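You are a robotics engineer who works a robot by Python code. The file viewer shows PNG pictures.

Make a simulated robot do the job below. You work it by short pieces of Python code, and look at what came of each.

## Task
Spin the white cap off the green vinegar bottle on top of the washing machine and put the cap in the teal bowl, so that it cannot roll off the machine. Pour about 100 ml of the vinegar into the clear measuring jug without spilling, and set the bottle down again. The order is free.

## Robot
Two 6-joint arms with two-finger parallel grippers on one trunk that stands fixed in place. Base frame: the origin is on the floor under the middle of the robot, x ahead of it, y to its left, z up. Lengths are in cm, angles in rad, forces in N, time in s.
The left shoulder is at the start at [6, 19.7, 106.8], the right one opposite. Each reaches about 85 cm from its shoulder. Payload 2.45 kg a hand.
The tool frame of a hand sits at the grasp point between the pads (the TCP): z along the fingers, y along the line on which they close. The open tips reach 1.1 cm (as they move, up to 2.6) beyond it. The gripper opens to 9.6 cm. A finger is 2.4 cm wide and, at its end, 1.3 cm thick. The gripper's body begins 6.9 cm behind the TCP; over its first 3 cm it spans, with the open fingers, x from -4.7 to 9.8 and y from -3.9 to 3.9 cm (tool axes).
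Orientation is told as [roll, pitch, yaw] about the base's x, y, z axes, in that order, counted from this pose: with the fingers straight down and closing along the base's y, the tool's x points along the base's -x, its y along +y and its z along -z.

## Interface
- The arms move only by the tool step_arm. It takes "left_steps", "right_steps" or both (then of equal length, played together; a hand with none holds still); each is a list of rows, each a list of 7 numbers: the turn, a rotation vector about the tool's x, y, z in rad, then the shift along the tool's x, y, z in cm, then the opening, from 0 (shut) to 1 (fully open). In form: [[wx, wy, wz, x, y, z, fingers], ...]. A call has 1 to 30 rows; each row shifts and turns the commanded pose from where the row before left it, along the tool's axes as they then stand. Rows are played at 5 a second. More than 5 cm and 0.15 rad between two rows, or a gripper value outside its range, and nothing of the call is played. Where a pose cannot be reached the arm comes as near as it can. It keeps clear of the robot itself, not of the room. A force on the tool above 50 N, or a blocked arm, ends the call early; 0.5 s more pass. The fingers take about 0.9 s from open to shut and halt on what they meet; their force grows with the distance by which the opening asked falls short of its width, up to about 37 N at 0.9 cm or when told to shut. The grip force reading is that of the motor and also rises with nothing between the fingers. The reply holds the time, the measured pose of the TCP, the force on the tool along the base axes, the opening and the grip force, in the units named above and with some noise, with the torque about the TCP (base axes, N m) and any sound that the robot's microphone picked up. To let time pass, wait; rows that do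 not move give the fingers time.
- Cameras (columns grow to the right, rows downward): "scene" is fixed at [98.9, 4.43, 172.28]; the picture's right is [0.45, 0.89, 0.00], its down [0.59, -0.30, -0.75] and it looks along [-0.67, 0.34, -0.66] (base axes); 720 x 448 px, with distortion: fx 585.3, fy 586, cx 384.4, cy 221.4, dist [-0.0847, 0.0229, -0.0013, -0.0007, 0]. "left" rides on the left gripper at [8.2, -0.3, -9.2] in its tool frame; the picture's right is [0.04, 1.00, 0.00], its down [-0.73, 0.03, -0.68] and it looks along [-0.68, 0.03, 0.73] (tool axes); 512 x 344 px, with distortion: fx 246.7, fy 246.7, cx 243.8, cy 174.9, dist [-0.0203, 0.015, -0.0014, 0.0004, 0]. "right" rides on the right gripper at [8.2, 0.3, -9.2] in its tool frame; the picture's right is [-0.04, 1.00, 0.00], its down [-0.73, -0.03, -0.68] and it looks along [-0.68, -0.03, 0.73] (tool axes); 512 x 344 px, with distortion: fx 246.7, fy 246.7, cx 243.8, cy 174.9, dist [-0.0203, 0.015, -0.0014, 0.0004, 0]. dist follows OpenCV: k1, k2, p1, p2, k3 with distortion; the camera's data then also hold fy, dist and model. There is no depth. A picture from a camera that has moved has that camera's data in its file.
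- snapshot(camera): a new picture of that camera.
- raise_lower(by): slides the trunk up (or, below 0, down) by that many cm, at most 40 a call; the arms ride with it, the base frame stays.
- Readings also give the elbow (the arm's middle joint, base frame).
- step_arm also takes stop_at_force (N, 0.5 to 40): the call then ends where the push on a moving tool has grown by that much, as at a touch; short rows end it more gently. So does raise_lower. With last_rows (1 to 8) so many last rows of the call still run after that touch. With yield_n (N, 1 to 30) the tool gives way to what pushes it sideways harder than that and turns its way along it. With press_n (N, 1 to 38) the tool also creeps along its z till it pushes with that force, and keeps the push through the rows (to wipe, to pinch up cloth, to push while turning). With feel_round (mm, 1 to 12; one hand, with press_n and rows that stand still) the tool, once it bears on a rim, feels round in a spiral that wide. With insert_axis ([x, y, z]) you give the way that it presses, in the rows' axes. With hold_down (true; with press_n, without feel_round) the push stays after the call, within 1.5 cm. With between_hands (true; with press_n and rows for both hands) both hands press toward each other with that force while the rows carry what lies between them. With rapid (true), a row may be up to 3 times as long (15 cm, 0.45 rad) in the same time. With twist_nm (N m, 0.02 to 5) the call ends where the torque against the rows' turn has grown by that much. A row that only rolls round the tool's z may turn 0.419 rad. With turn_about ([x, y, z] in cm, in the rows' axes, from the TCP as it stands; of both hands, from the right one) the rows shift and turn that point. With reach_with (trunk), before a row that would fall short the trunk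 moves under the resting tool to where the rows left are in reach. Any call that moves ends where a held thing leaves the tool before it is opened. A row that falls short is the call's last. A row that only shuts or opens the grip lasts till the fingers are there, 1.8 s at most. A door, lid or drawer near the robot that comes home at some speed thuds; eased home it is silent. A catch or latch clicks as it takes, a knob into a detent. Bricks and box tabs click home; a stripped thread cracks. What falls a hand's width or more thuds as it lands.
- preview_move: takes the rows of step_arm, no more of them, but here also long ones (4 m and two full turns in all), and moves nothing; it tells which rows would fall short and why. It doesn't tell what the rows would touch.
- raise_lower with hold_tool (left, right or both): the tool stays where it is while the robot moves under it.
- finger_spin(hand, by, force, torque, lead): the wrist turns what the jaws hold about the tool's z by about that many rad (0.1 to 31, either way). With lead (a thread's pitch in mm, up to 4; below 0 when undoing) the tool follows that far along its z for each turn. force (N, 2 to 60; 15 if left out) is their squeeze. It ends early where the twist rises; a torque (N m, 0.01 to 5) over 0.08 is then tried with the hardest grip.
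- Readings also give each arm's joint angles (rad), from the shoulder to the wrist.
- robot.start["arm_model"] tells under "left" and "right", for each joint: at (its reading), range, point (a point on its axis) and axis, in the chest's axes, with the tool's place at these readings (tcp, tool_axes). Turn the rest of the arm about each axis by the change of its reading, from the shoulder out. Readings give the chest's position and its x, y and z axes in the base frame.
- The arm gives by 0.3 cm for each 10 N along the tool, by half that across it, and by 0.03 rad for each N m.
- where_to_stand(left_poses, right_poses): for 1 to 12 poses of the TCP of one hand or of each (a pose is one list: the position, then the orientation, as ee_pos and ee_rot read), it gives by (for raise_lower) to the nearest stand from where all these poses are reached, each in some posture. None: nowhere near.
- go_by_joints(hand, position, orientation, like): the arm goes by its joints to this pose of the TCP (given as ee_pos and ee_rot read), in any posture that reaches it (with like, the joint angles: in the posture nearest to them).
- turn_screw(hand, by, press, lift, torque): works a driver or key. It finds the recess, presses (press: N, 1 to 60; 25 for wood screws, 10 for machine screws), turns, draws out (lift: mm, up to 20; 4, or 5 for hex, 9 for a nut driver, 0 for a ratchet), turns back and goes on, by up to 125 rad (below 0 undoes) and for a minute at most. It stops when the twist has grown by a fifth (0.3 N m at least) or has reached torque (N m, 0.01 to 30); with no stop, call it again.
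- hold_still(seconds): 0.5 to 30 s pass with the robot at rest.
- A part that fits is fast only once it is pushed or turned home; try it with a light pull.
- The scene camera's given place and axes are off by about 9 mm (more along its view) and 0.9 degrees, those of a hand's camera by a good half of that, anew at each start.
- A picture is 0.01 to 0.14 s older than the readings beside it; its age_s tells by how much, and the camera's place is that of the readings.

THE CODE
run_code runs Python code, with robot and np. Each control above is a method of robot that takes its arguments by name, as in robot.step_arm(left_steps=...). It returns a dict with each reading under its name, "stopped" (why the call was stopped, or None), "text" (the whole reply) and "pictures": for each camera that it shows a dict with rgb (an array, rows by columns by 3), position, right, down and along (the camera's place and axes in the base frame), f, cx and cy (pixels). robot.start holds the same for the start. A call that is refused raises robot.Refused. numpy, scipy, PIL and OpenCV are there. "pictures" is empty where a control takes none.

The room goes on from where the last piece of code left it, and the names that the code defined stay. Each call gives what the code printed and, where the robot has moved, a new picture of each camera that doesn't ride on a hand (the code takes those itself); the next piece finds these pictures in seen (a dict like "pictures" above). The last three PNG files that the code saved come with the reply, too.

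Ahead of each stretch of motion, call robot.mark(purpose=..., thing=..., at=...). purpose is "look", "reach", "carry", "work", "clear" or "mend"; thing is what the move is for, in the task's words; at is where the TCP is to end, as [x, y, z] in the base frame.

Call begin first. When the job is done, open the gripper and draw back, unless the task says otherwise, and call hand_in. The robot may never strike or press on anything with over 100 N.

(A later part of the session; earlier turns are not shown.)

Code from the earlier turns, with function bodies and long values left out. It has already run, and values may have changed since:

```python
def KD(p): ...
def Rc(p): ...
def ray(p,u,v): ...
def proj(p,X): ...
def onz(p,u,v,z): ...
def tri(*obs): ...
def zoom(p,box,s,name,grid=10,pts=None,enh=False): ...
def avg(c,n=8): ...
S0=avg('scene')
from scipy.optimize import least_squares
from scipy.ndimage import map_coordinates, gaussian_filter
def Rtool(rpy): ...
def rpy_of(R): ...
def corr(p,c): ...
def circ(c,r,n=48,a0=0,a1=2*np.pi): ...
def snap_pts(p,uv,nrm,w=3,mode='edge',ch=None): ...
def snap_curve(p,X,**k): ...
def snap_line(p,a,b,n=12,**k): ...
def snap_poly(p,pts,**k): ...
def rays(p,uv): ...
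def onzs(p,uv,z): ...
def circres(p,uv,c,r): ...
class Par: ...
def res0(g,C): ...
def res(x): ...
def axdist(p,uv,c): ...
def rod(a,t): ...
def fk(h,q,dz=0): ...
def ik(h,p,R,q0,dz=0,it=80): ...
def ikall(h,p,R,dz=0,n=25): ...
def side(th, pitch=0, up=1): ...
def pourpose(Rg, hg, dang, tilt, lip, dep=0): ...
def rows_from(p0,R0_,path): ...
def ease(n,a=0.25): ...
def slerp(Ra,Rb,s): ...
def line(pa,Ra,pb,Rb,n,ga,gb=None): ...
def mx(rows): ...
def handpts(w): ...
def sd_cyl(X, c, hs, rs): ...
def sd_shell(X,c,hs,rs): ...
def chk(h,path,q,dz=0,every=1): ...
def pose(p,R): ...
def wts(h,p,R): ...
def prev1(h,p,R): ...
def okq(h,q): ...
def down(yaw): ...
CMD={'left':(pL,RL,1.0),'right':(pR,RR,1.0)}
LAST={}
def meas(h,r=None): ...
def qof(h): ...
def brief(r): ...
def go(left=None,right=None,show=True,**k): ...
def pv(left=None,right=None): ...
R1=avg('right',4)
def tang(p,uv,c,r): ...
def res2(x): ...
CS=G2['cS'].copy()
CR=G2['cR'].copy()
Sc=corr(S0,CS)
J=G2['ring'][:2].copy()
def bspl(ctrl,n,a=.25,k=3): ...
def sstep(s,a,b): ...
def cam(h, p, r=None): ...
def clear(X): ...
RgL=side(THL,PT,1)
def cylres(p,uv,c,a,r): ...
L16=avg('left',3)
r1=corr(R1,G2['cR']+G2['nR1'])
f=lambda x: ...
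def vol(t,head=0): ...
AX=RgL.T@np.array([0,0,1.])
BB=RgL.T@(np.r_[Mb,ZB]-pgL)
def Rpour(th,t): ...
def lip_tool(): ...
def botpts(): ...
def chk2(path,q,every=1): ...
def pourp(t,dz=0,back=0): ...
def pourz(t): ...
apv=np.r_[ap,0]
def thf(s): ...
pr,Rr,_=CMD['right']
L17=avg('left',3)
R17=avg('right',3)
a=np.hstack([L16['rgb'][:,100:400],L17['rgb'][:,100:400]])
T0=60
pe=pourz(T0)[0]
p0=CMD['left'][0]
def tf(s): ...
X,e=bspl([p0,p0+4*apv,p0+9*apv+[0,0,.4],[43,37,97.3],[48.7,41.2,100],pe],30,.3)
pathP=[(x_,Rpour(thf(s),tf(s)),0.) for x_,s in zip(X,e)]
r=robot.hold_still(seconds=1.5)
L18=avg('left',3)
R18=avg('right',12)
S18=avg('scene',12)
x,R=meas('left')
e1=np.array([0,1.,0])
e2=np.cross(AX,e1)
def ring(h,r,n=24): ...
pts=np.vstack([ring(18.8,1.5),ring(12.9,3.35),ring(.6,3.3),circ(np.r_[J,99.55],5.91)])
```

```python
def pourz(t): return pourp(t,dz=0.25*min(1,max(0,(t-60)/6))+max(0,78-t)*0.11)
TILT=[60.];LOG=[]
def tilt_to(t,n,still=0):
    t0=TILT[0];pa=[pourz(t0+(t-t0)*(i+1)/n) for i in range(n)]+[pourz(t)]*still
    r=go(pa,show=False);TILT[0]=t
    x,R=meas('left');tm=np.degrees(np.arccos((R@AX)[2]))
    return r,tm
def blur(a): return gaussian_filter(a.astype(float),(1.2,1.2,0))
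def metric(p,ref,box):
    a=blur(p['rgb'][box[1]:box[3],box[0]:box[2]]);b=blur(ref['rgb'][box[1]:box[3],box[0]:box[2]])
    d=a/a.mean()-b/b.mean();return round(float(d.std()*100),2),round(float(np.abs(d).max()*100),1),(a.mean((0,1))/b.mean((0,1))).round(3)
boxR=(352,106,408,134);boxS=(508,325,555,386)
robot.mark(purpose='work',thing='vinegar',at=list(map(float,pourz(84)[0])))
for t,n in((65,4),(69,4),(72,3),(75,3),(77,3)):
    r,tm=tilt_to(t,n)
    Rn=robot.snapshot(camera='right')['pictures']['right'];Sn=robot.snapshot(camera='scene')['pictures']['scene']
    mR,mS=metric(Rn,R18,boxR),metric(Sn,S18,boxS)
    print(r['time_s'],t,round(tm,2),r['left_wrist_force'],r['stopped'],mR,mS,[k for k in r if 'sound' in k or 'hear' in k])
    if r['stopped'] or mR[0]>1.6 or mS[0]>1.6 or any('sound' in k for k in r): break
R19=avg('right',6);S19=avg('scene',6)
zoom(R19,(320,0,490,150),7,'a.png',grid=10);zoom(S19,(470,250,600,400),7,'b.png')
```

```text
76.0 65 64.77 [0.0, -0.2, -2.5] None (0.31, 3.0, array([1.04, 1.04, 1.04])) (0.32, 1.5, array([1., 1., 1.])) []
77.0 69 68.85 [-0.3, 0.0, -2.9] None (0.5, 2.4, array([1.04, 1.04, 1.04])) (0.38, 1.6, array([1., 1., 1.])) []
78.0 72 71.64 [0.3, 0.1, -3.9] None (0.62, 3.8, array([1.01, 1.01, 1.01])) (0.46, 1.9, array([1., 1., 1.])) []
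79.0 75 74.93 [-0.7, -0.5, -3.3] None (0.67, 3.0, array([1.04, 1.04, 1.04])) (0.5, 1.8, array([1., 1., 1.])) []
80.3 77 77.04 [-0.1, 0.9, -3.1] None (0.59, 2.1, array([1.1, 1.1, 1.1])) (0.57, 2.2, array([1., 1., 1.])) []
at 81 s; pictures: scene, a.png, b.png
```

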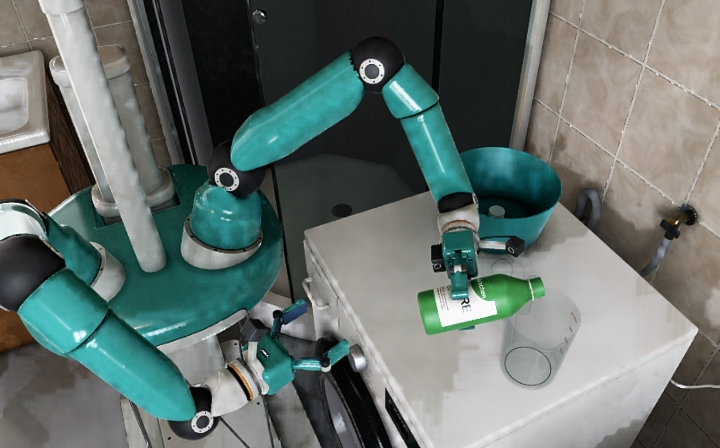

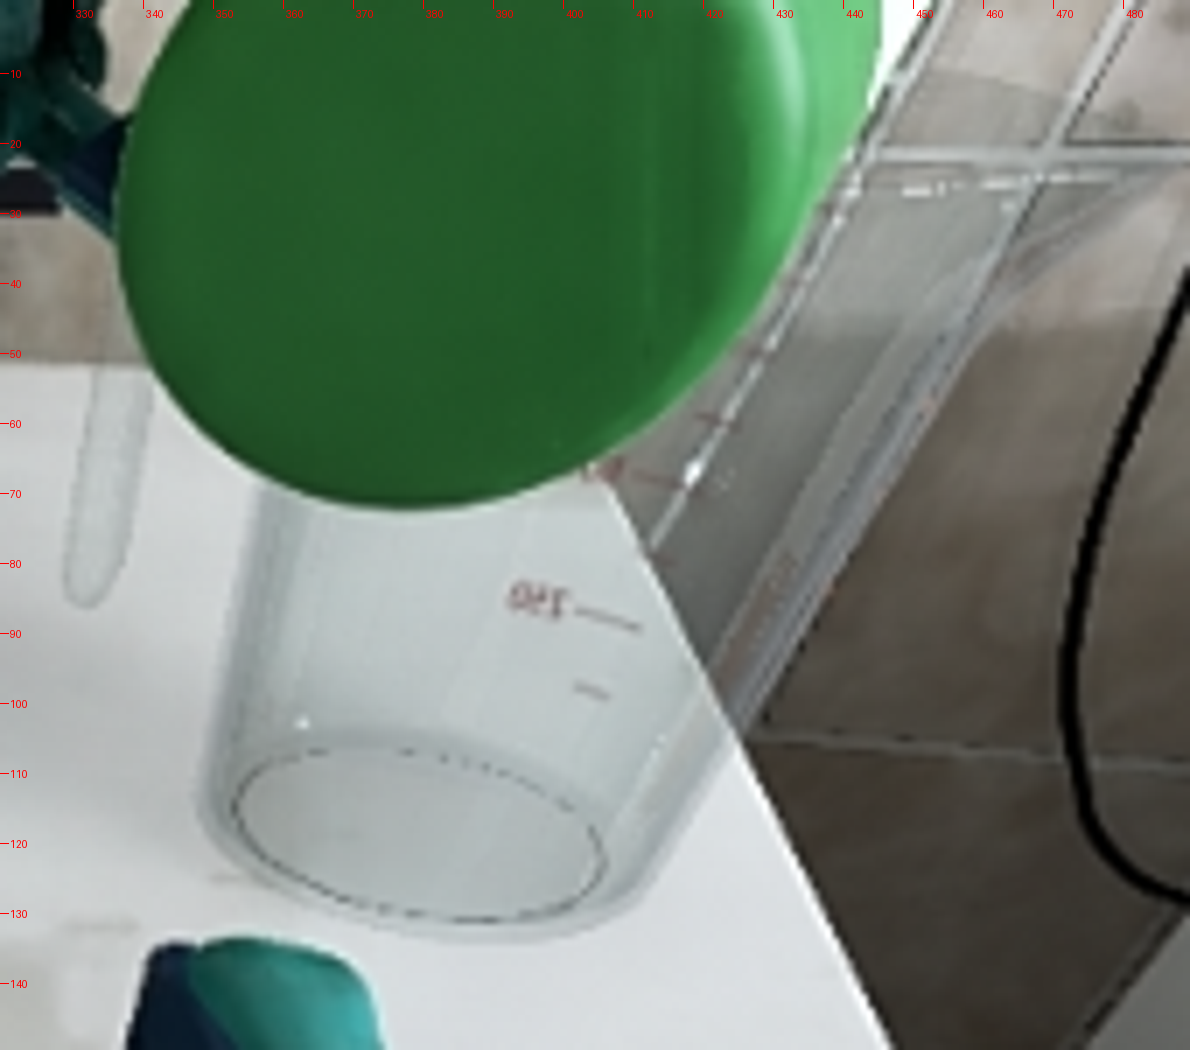

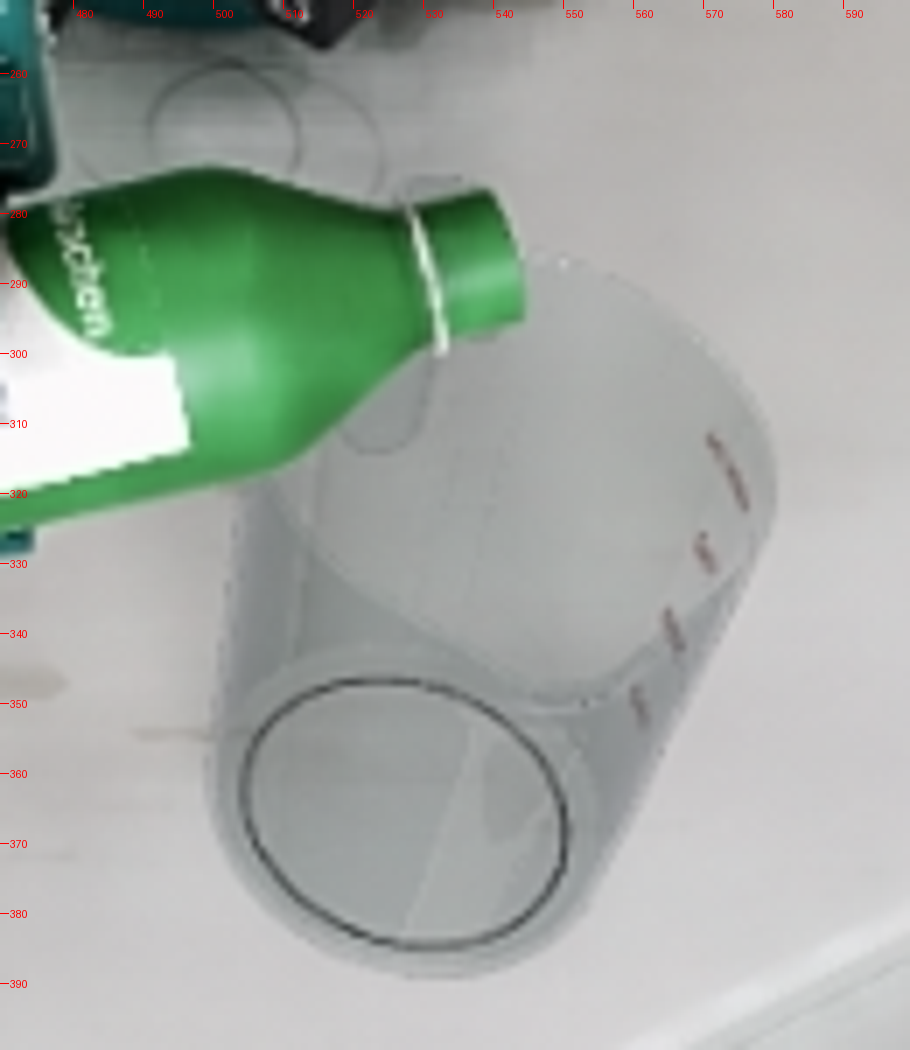

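```python
r=robot.hold_still(seconds=3);LAST['r']=r;F0=r['left_mean force'];print(r['time_s'],F0)
R19=avg('right',12);S19=avg('scene',12)
boxR=(352,80,408,134);boxS=(508,300,560,386)
for t,n in((79.5,3),(81,3),(82.2,3),(83.4,3)):
    r,tm=tilt_to(t,n,2)
    Rn=robot.snapshot(camera='right')['pictures']['right'];Sn=robot.snapshot(camera='scene')['pictures']['scene']
    mR,mS=metric(Rn,R19,boxR),metric(Sn,S19,(520,320,560,386))
    ex={k:v for k,v in r.items() if not k.startswith(('left','right','chest','trunk')) and k not in('text','pictures','time_s','stopped')}
    print(r['time_s'],t,round(tm,2),r.get('left_mean force'),r['stopped'],mR,mS,ex)
    if r['stopped'] or mR[0]>1.0 or mS[0]>1.0 or ex: break
zoom(Rn,(320,0,490,150),7,'a.png',grid=10);zoom(Sn,(470,250,600,400),7,'b.png')
```

```text
83.9 [0.01, -0.02, -3.35]
84.9 79.5 79.51 [0.57, -0.51, -2.93] None (0.5, 3.3, array([0.98, 0.98, 0.98])) (0.25, 1.1, array([1., 1., 1.])) {}
86.5 81 80.78 [0.34, 0.23, -3.65] None (0.55, 1.9, array([0.95, 0.95, 0.95])) (0.48, 5.1, array([1., 1., 1.])) {}
88.1 82.2 82.09 [-0.67, 0.27, -3.04] None (0.95, 6.7, array([1.09, 1.09, 1.09])) (1.11, 7.1, array([1., 1., 1.])) {}
at 89 s; pictures: scene, a.png, b.png
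```

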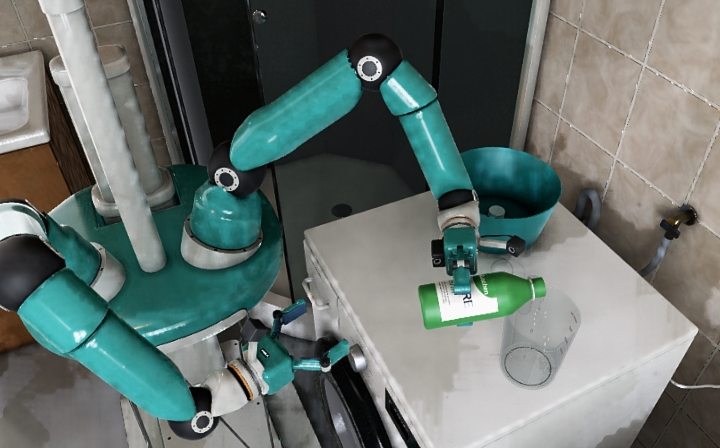

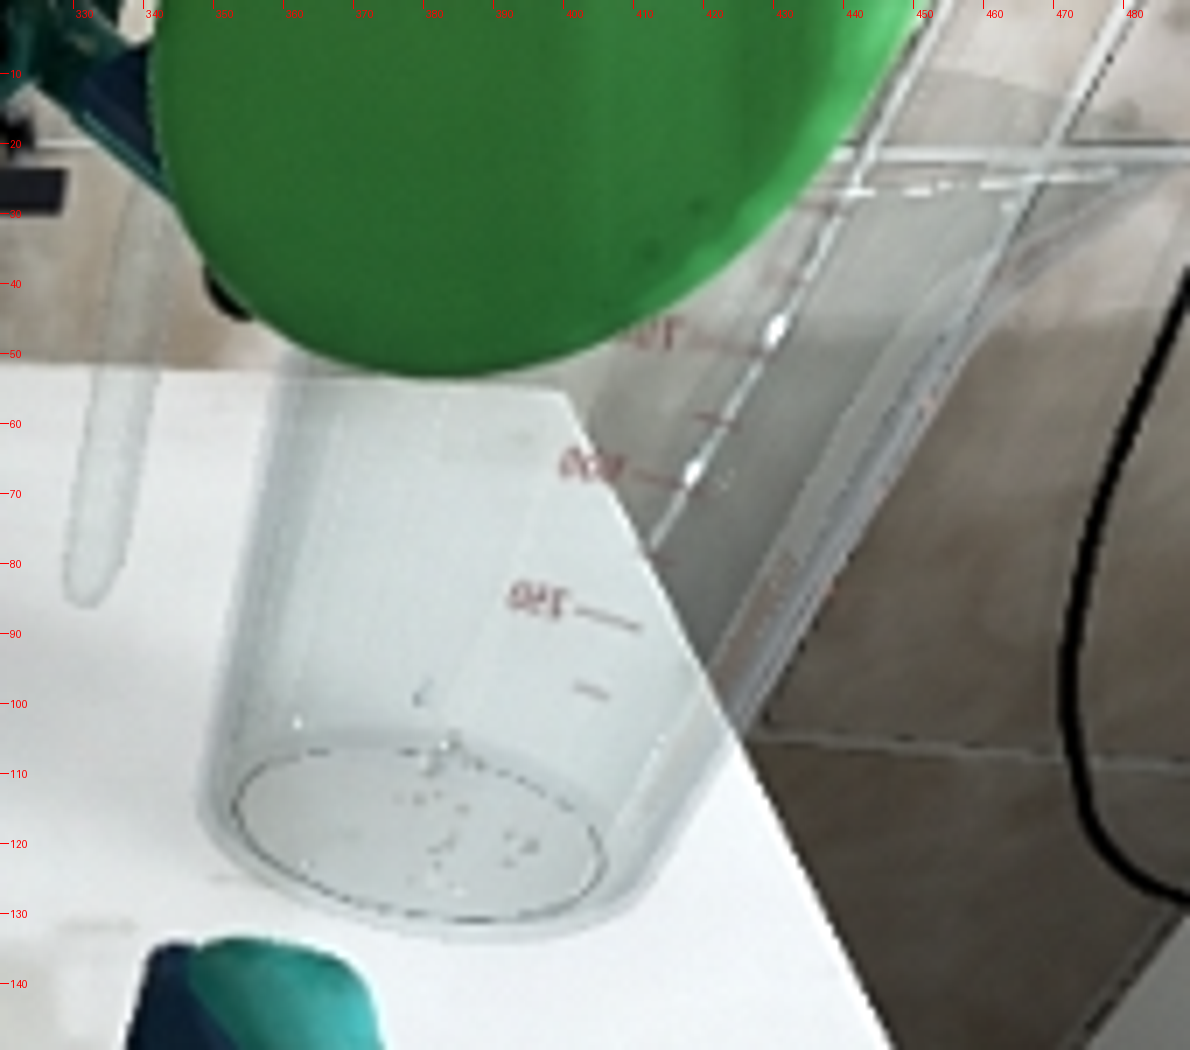

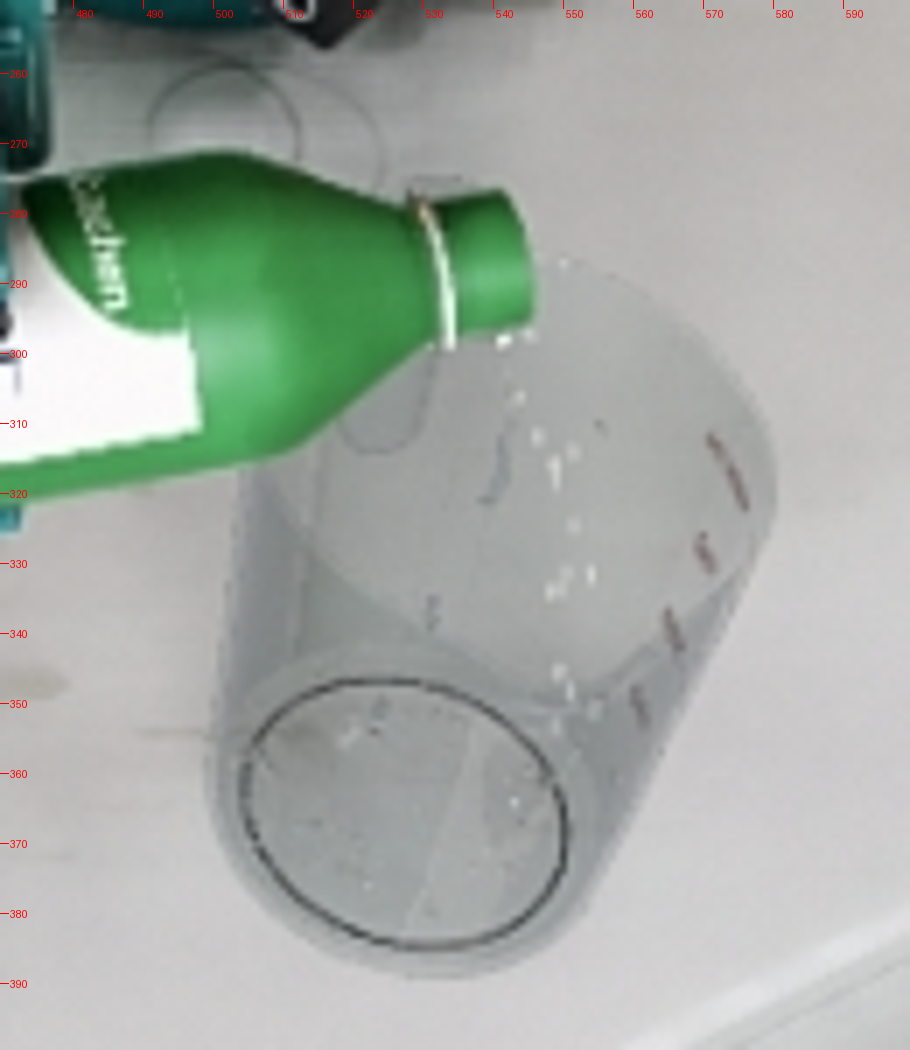

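```python
r,tm=tilt_to(83.7,4)
r=robot.hold_still(seconds=2.5);LAST['r']=r;print(r['time_s'],tm,r['left_mean force'],{k:v for k,v in r.items() if not k.startswith(('left','right','chest','trunk')) and k not in('text','pictures','time_s')})
Rn=robot.snapshot(camera='right')['pictures']['right'];Sn=robot.snapshot(camera='scene')['pictures']['scene']
zoom(Rn,(335,60,445,145),10,'a.png',grid=10,enh=True);zoom(Sn,(470,250,600,400),7,'b.png')
```

```text
94.4 83.62321214141738 [0.04, -0.02, -3.07] {'stopped': None}
at 95 s; pictures: scene, a.png, b.png
```

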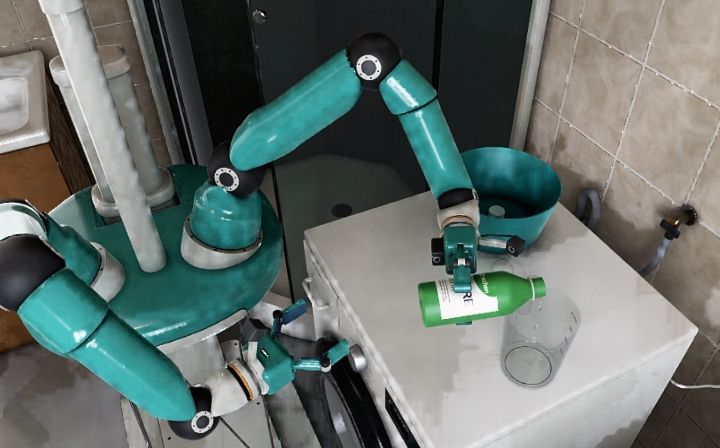

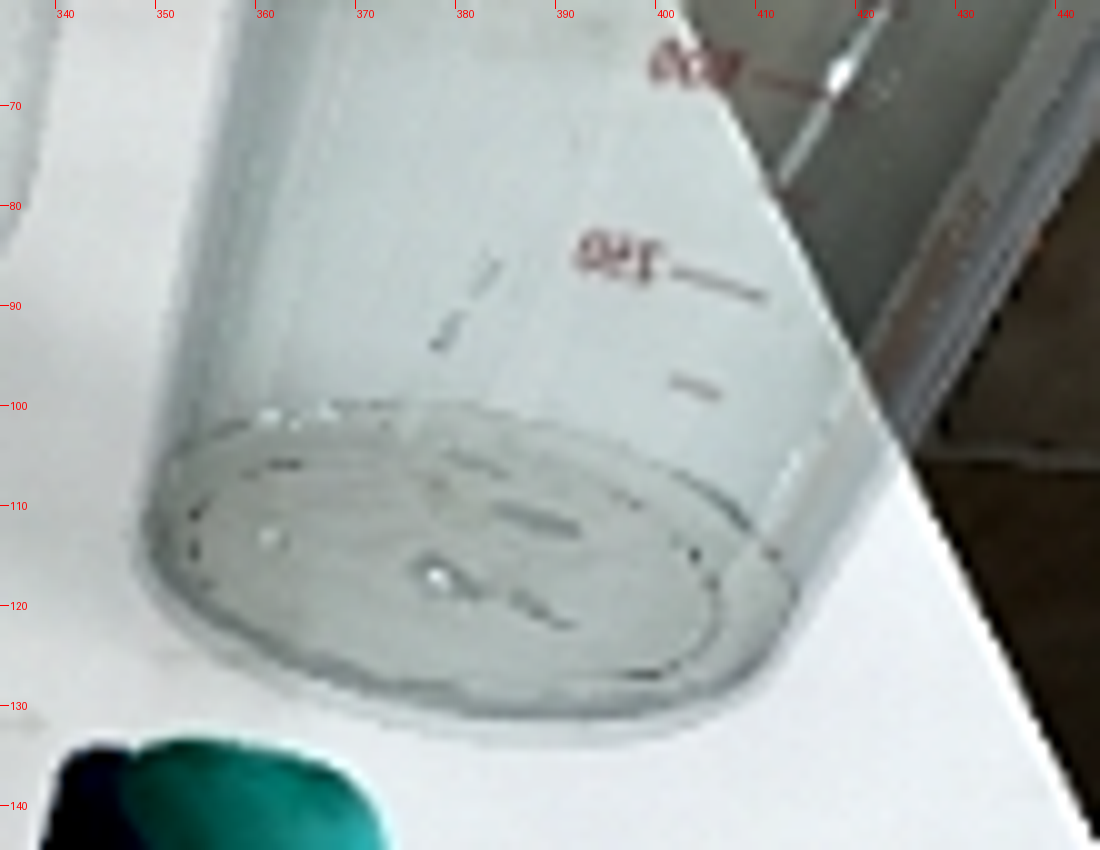

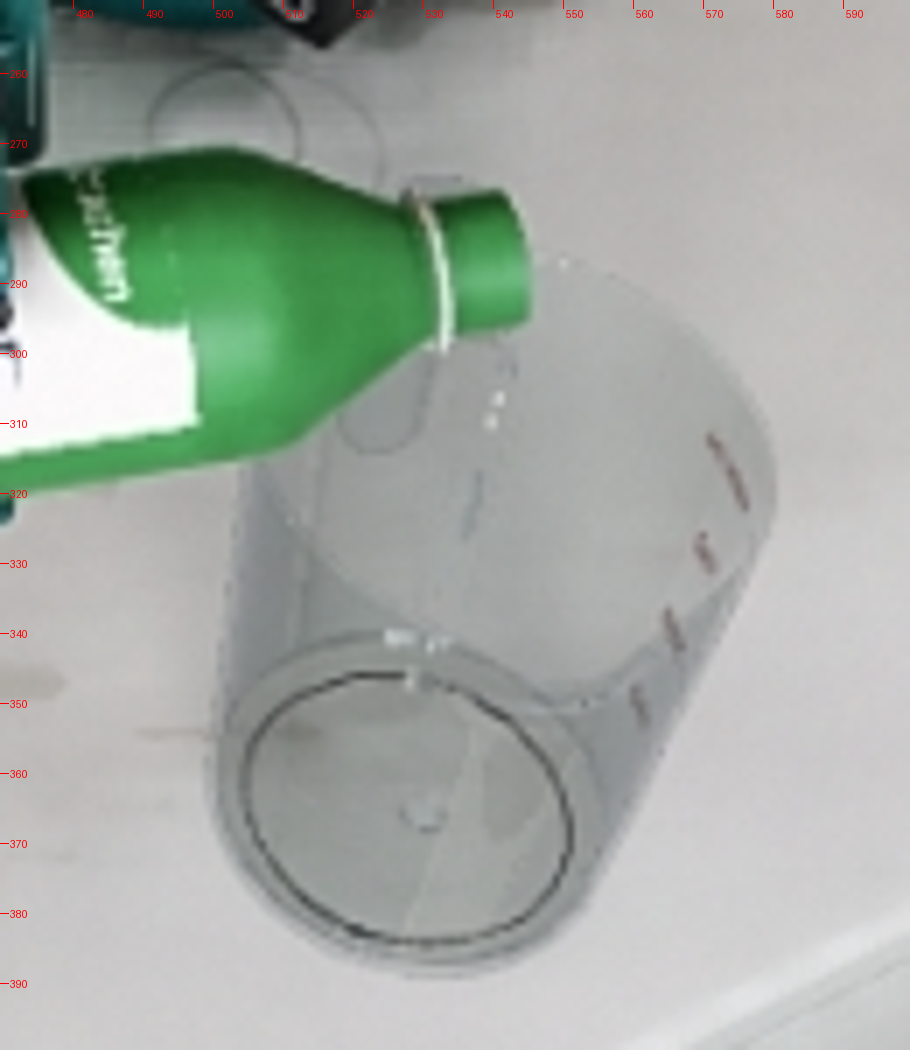

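```python
Rref=corr(R19,CR)
# align the right camera on the jug's foot ring
rg=snap_curve(Rref,circ(np.r_[J,85.13],4.015,40),mode='dark',w=2.5)
s=least_squares(lambda v:circres(corr(R19,CR+np.r_[v,0,0,0,0]),rg,np.r_[J,85.13],4.015),[0,0],loss='soft_l1');print(s.x,np.median(np.abs(s.fun)))
Rref=corr(R19,CR+np.r_[s.x,0,0,0,0])
def rout(z): return 5.0+(z-85)*(5.91-5.0)/14.55
def wallz(uv,dr=0,far=True):
    o,d=ray(Rref,*uv);t=np.linspace(30,70,8001);X=o+np.outer(t,d);f=np.linalg.norm(X[:,:2]-J,axis=1)-rout(X[:,2])-dr
    i=np.where(np.diff(np.sign(f))!=0)[0];return X[i[-1] if far else i[0]]
for v,uv in((125,(404,98.3)),(250,(406.3,87.8)),(500,(414,68)),(625,(421.3,59.3)),(750,(423,48.6)),(1000,(433,28.5))): print(v,wallz(uv))
def lev_pts(z,n=60,a0=0,a1=2*np.pi,dr=-.17): return circ(np.r_[J,z],rout(z)+dr,n,a0,a1)
far=[(356,103.7),(361,101.5),(370,100),(380,100.2),(390,102),(398,105),(405,108.5),(409,112)]
print([round(wallz(p,-.17)[2],2) for p in far],[round(wallz(p,-.17,False)[2],2) for p in[(365,125),(375,129),(385,130.6),(395,130.6)]])
zoom(Rn,(335,60,445,145),10,'a.png',grid=10,enh=True,pts=proj(Rref,np.vstack([lev_pts(85.7),lev_pts(86.7)])))
```

```text
[-0.  0.] 0.2260951047925684
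125 [58.92 58.05 87.18]
250 [58.71 58.38 88.82]
500 [58.71 58.64 91.88]
625 [59.11 58.39 93.26]
750 [58.84 58.74 94.63]
1000 [59.03 58.8  97.23]
[np.float64(85.59), np.float64(85.75), np.float64(85.87), np.float64(85.93), np.float64(85.95), np.float64(85.89), np.float64(85.88), np.float64(85.8)] [np.float64(85.86), np.float64(85.7), np.float64(85.69), np.float64(85.71)]
at 95 s; pictures: a.png
```

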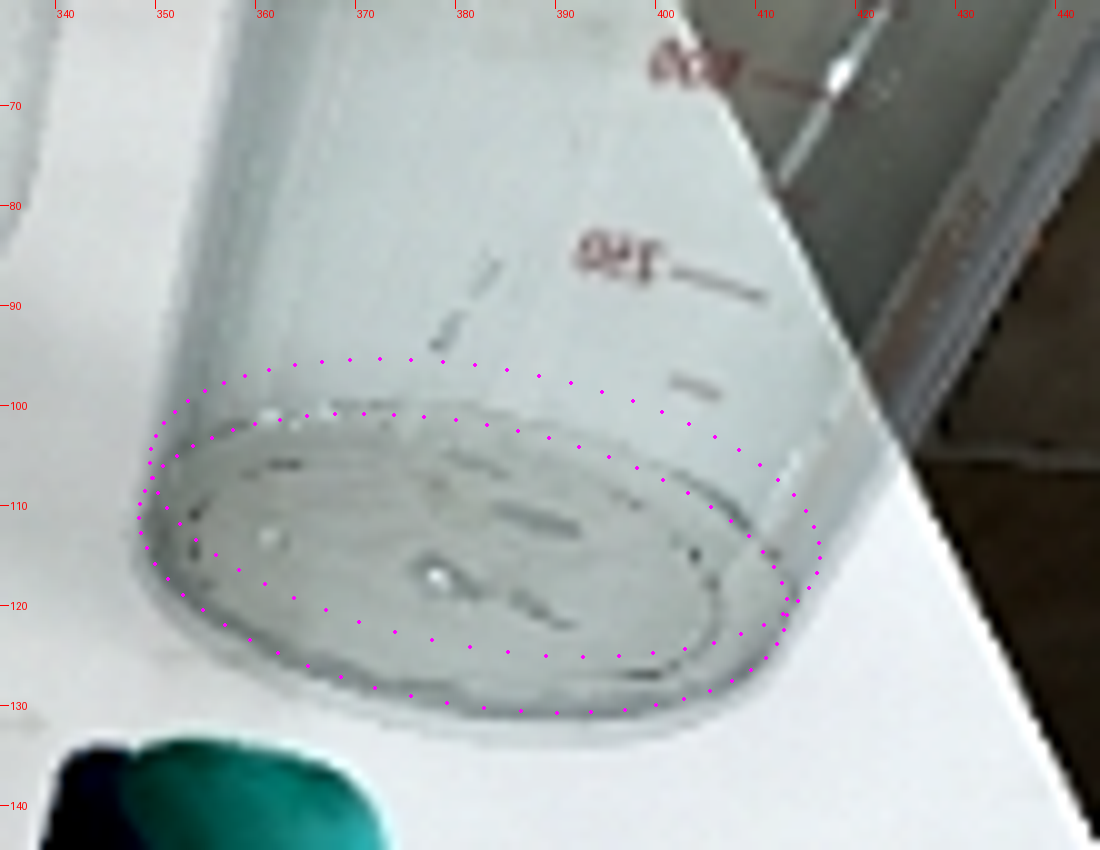

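```python
az=np.arctan2(*(J-Rref['position'][:2])[::-1])
zs=np.arange(85.2,88.2,.02)
UVf=np.array([proj(Rref,lev_pts(z,30,az-.45,az+.75)) for z in zs]);UVn=np.array([proj(Rref,lev_pts(z,30,az+np.pi-.8,az+np.pi+.6)) for z in zs])
def prof(p,UV):
    im=(p['f32'] if 'f32' in p else p['rgb'].astype(float))[...,2];im=im/im[112:135,418:428].mean()
    return np.median(map_coordinates(im,[UV[...,1],UV[...,0]],order=1),axis=1)
pf0,pn0=prof(R19,UVf),prof(R19,UVn)
def level(p):
    a=gaussian_filter(prof(p,UVf)/pf0,4);zf=zs[np.argmax(np.gradient(a))]
    b=gaussian_filter(prof(p,UVn)/pn0,4);zn=zs[np.argmin(b)]
    return round(zf,2),round(zn,2),round((zf-85.5)*74.4),round((zn-85.5)*74.4)
print('before',level(Rn))
r,tm=tilt_to(86.0,5)
for i in range(2):
    r=robot.hold_still(seconds=1.5);LAST['r']=r
    Rn=robot.snapshot(camera='right')['pictures']['right']
    lv=level(Rn);print(r['time_s'],round(tm,2),r['left_mean force'],lv)
    if lv[2]>88: break
Sn=robot.snapshot(camera='scene')['pictures']['scene']
zoom(Rn,(335,60,445,145),10,'a.png',grid=10,enh=True,pts=proj(Rref,lev_pts(86.85,30)));zoom(Sn,(470,250,600,400),7,'b.png')
```

```text
before (np.float64(86.02), np.float64(85.88), 39, 28)
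99.9 85.66 [0.06, -0.14, -2.76] (np.float64(85.68), np.float64(86.08), 13, 43)
101.7 85.66 [0.12, 0.12, -2.82] (np.float64(85.76), np.float64(86.28), 19, 58)
at 102 s; pictures: scene, a.png, b.png
```

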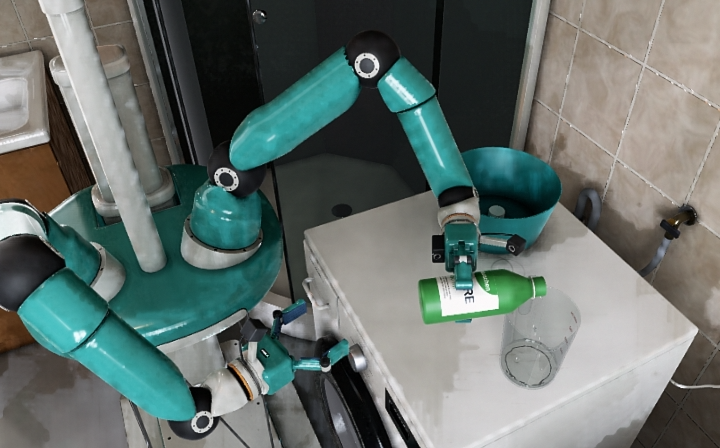

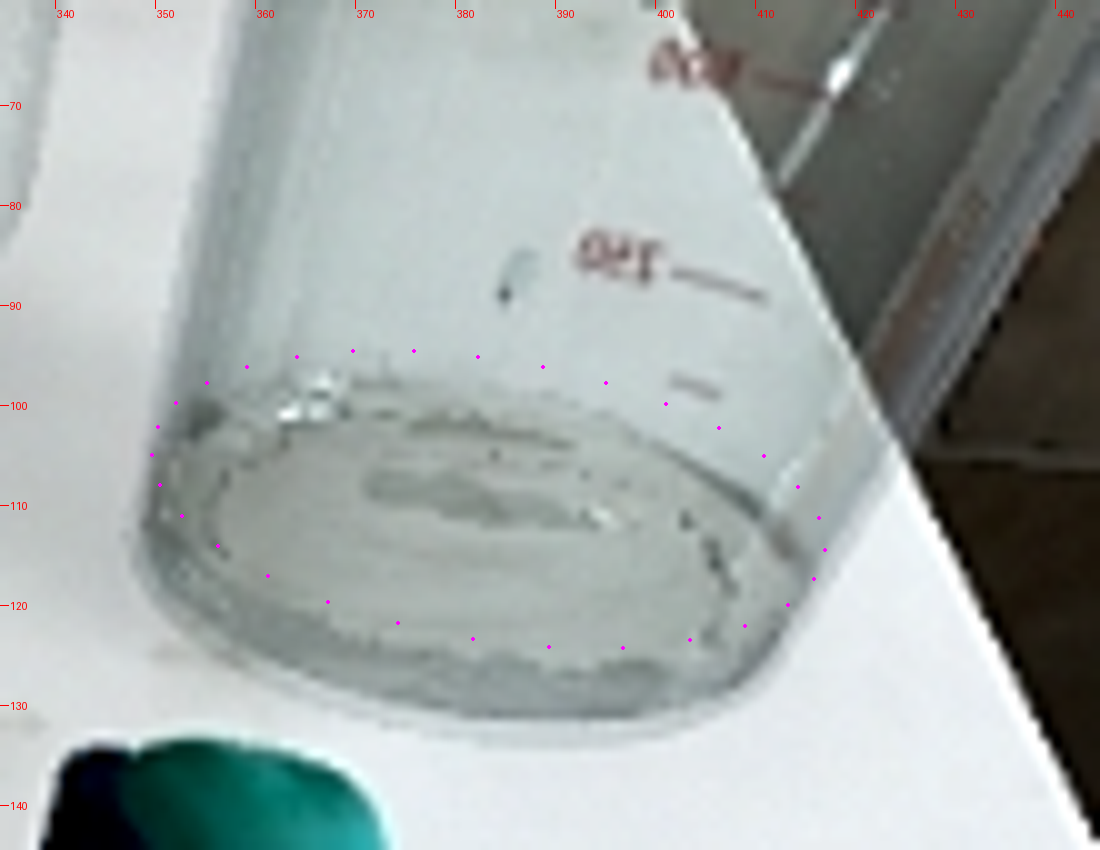

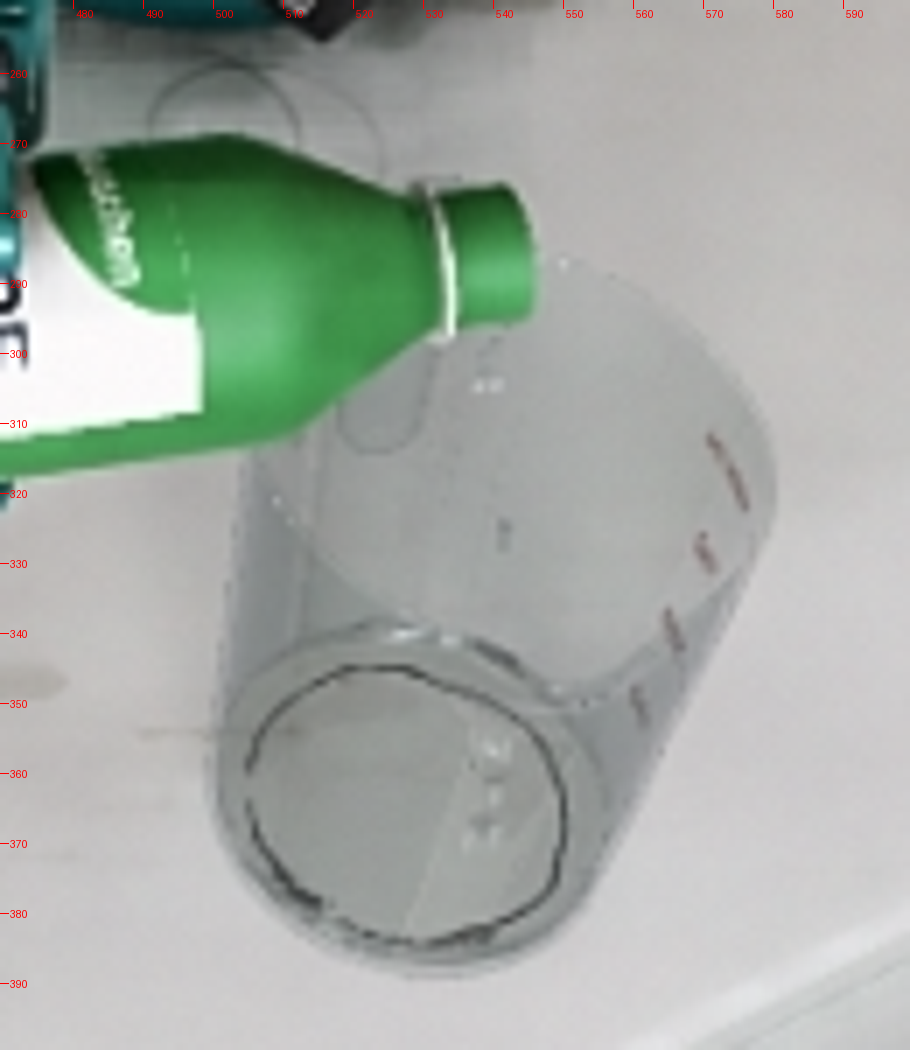

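```python
def prof3(p,UV):
    im=(p['f32'] if 'f32' in p else p['rgb'].astype(float));im=im/im[112:135,420:430].mean((0,1))
    return np.stack([np.median(map_coordinates(im[...,k],[UV[...,1],UV[...,0]],order=1),axis=1) for k in range(3)],1)
PF0,PN0=prof3(R19,UVf),prof3(R19,UVn)
def level(p,dbg=False):
    a=gaussian_filter((prof3(p,UVf)/PF0)[:,2],3);top=a[-25:].mean();ins=np.median(a[:25]);thr=(top+ins)/2
    zf=zs[np.where(a<thr)[0].max()]
    b=gaussian_filter((prof3(p,UVn)/PN0).mean(1),4);g=np.gradient(b);g[zs<85.8]=0;zn=zs[np.argmax(g)]
    if dbg: print(a[::5].round(2),b[::5].round(2))
    return float(round(zf,2)),float(round(zn,2)),round((zf-85.5)*74.4),round((zn-85.5)*74.4)
print('before',level(Rn,True))
r,tm=tilt_to(87.2,3)
for i in range(2):
    r=robot.hold_still(seconds=1.5);LAST['r']=r
    Rn=robot.snapshot(camera='right')['pictures']['right']
    lv=level(Rn);print(r['time_s'],round(tm,2),r['left_mean force'],lv)
    if (lv[2]+lv[3])/2>92: break
Sn=robot.snapshot(camera='scene')['pictures']['scene']
zoom(Rn,(335,60,445,145),10,'a.png',grid=10,enh=True,pts=proj(Rref,lev_pts(86.85,30)));zoom(Sn,(470,250,600,400),7,'b.png')
```

```text
[0.91 0.88 0.85 0.83 0.81 0.82 0.86 0.89 0.89 0.9  0.92 0.93 0.95 0.96 0.98 0.99 0.99 1.   1.   1.   1.   1.   1.   1.   0.99 0.99 0.99 0.99 0.99 0.99] [1.02 1.01 1.01 1.01 1.   0.96 0.9  0.86 0.86 0.85 0.83 0.83 0.84 0.86 0.9  0.94 0.95 0.96 0.96 0.97 0.97 0.97 0.97 0.97 0.96 0.96 0.96 0.95 0.94 0.94]
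before (86.18, 86.58, 51, 80)
106.8 86.91 [-0.08, -0.19, -2.33] (86.74, 87.06, 92, 116)
at 107 s; pictures: scene, a.png, b.png
```

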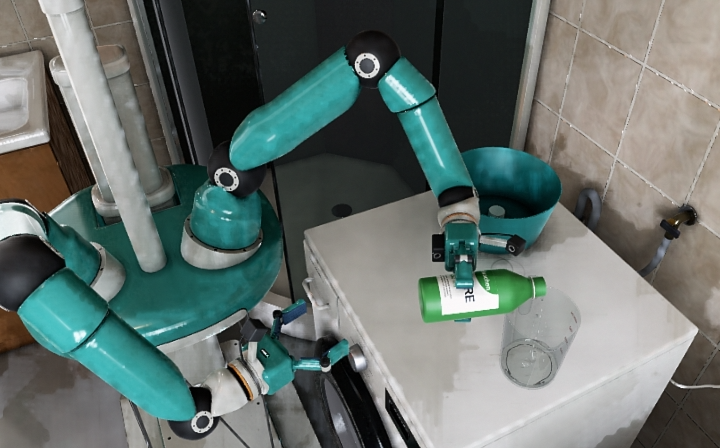

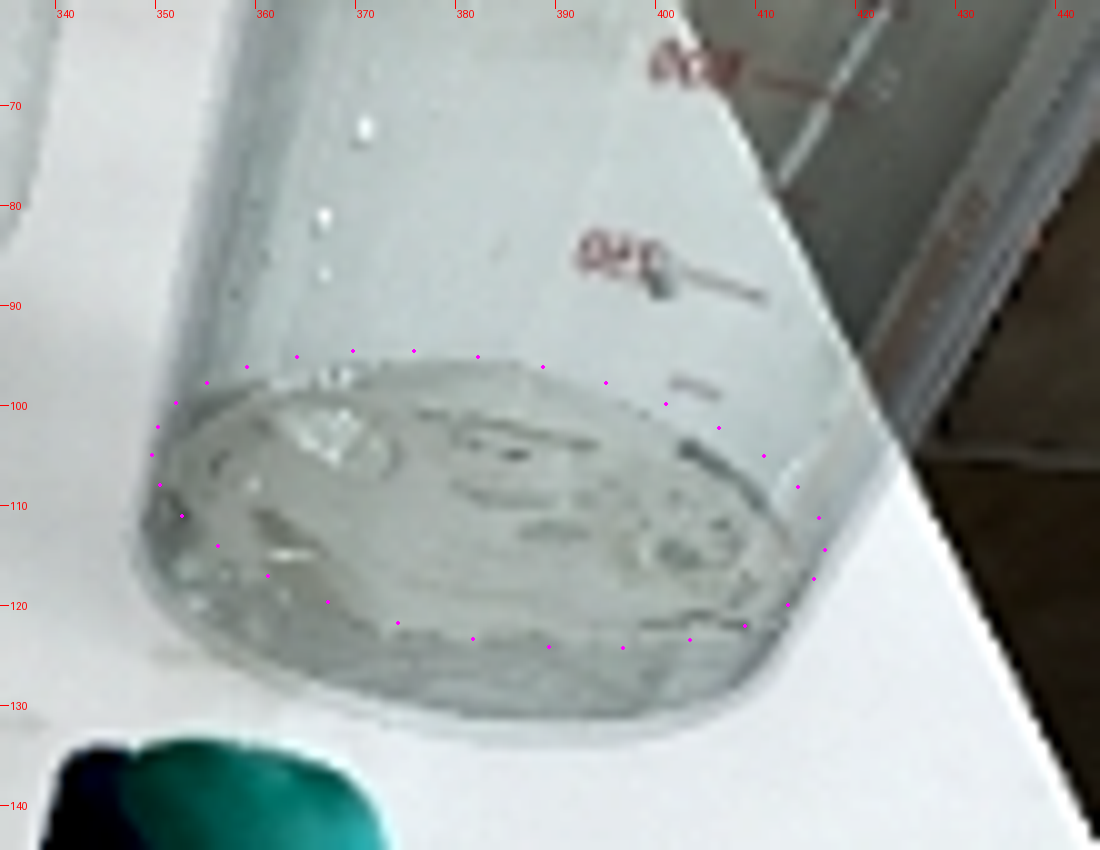

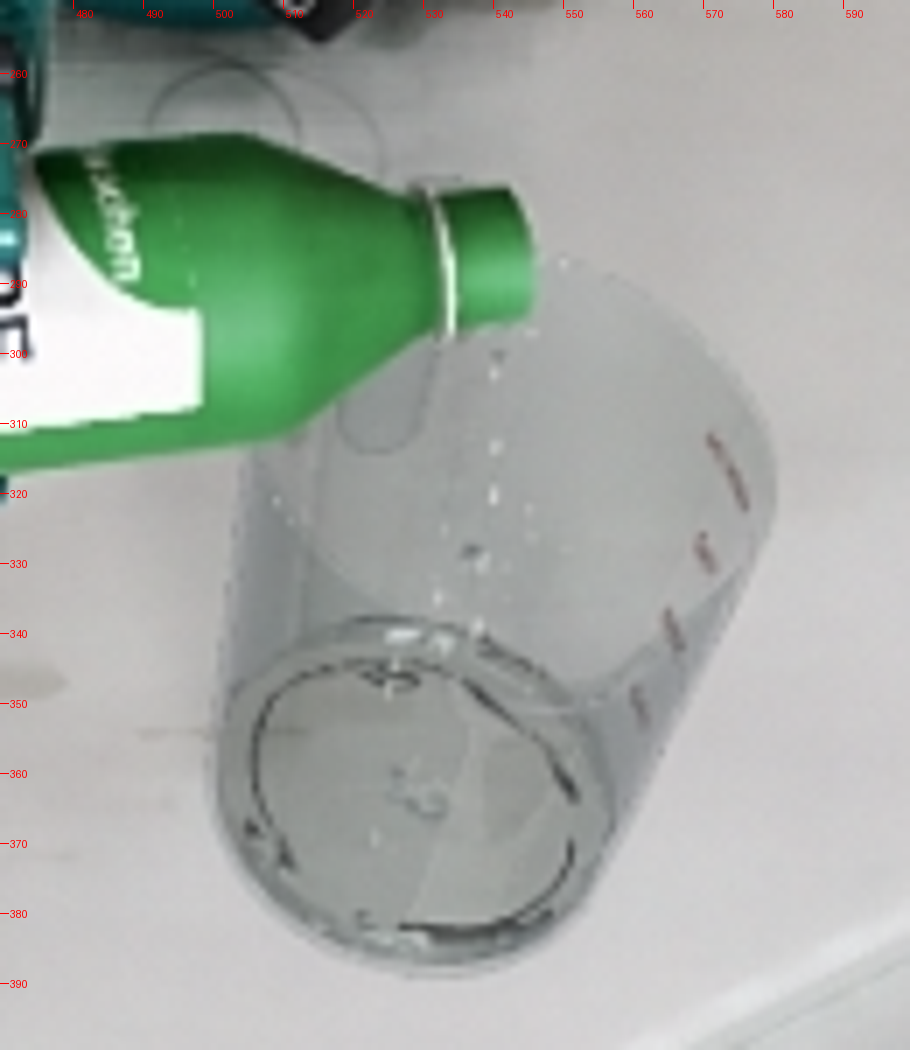

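```python
r,tm=tilt_to(77,4)
r=robot.hold_still(seconds=4);LAST['r']=r;print(r['time_s'],tm,r['left_mean force'])
R20=avg('right',10);S20=avg('scene',8)
print(level(R20,True))
zoom(R20,(335,60,445,145),10,'a.png',grid=10,enh=True,pts=proj(Rref,lev_pts(86.85,30)));zoom(S20,(470,250,600,400),7,'b.png')
```

```text
114.7 76.79899762219348 [0.02, 0.07, -2.35]
[0.84 0.81 0.78 0.76 0.76 0.77 0.77 0.77 0.78 0.79 0.81 0.81 0.8  0.78 0.75 0.74 0.79 0.91 0.99 1.01 1.01 1.   1.   1.   1.   1.   1.   1.   1.   1.  ] [1.02 1.02 1.01 1.01 0.99 0.95 0.88 0.84 0.84 0.84 0.85 0.87 0.88 0.88 0.88 0.88 0.87 0.84 0.82 0.82 0.83 0.85 0.86 0.86 0.85 0.85 0.85 0.85 0.86 0.86]
(86.88, 87.18, 103, 125)
at 115 s; pictures: scene, a.png, b.png
```

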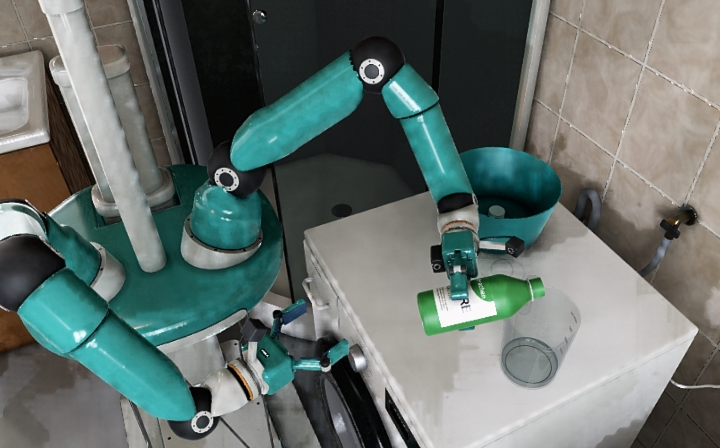

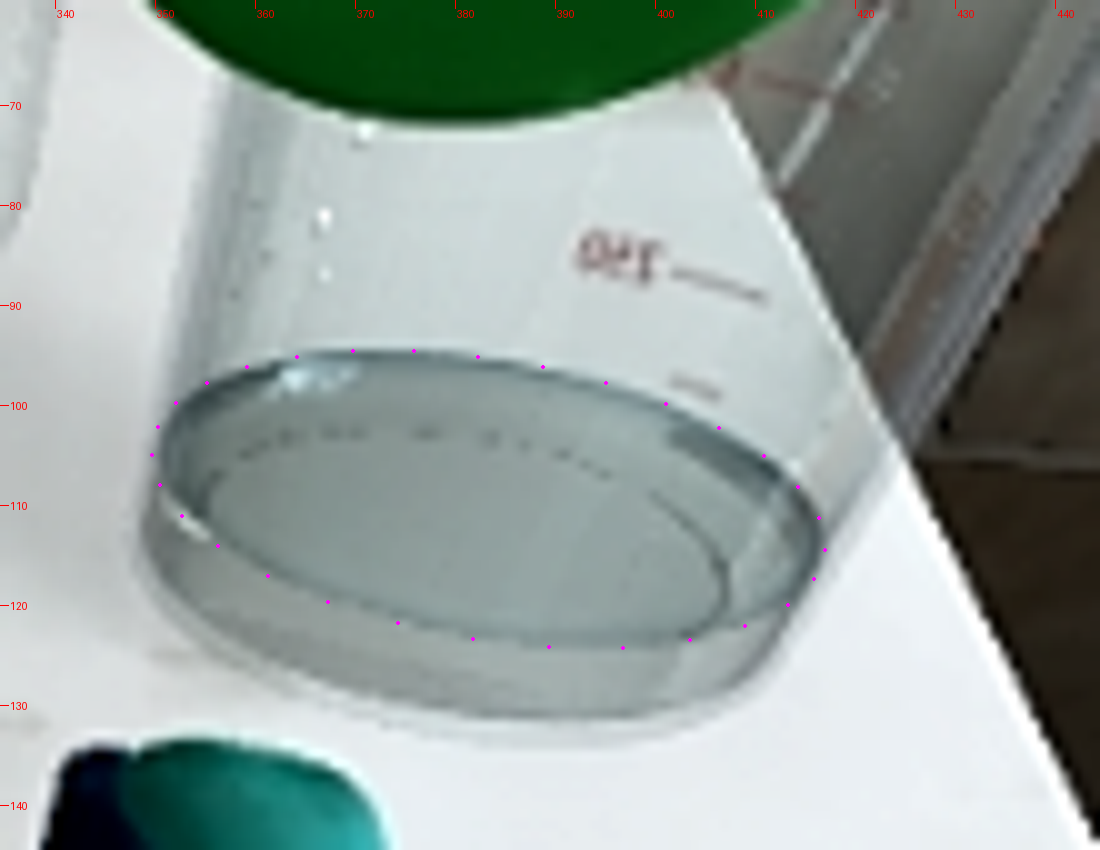

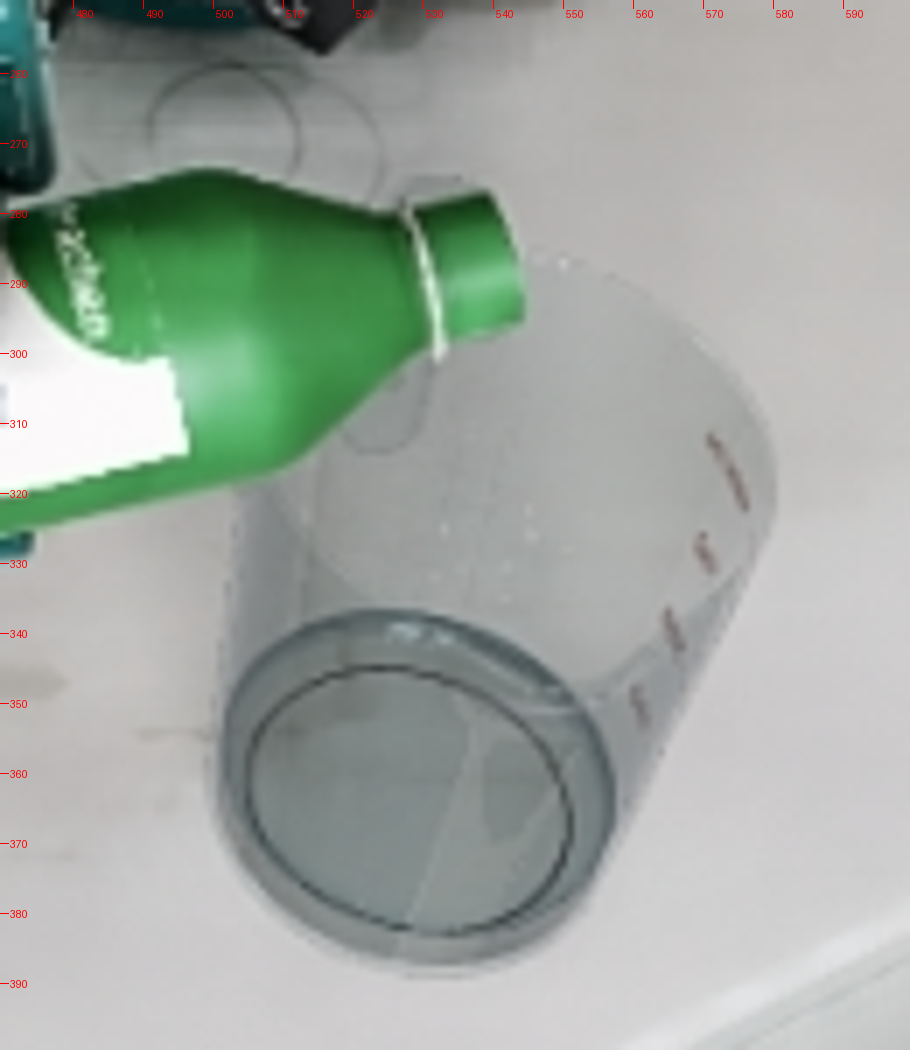

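```python
zoom(R1,(0,0,200,220),5,'a.png',grid=10,enh=True)
g=np.clip((S0['f32']/255)**.5*255,0,255).astype('uint8');zoom(g,(150,0,560,360),3,'b.png',grid=20)
def vline(obs):
    A=[];b=[]
    for p,u,v in obs:
        o,d=ray(p,u,v);n=np.array([-d[1],d[0]]);n/=np.linalg.norm(n);A.append(n);b.append(n@o[:2])
    return np.linalg.lstsq(np.array(A),np.array(b),rcond=None)[0]
print('black bar',vline([(Sc,430,180),(Sc,437,20),(r1,116,85),(r1,90,10)]))
print('post',vline([(Sc,520,140),(Sc,537,20),(r1,160,50),(r1,150,10)]))
for z in(0,12,18):print(z,onz(Sc,293,303,z),onz(Sc,312,308,z),onz(Sc,312,340,z))
```

```text
black bar [-16.58  76.13]
post [-21.91 111.58]
0 [-50.34  39.73   0.  ] [-44.8  45.4   0. ] [-30.65  39.92   0.  ]
12 [-39.94  37.3   12.  ] [-34.78  42.57  12.  ] [-21.62  37.48  12.  ]
18 [-34.73  36.08  18.  ] [-29.77  41.15  18.  ] [-17.11  36.26  18.  ]
at 115 s; pictures: a.png, b.png
```

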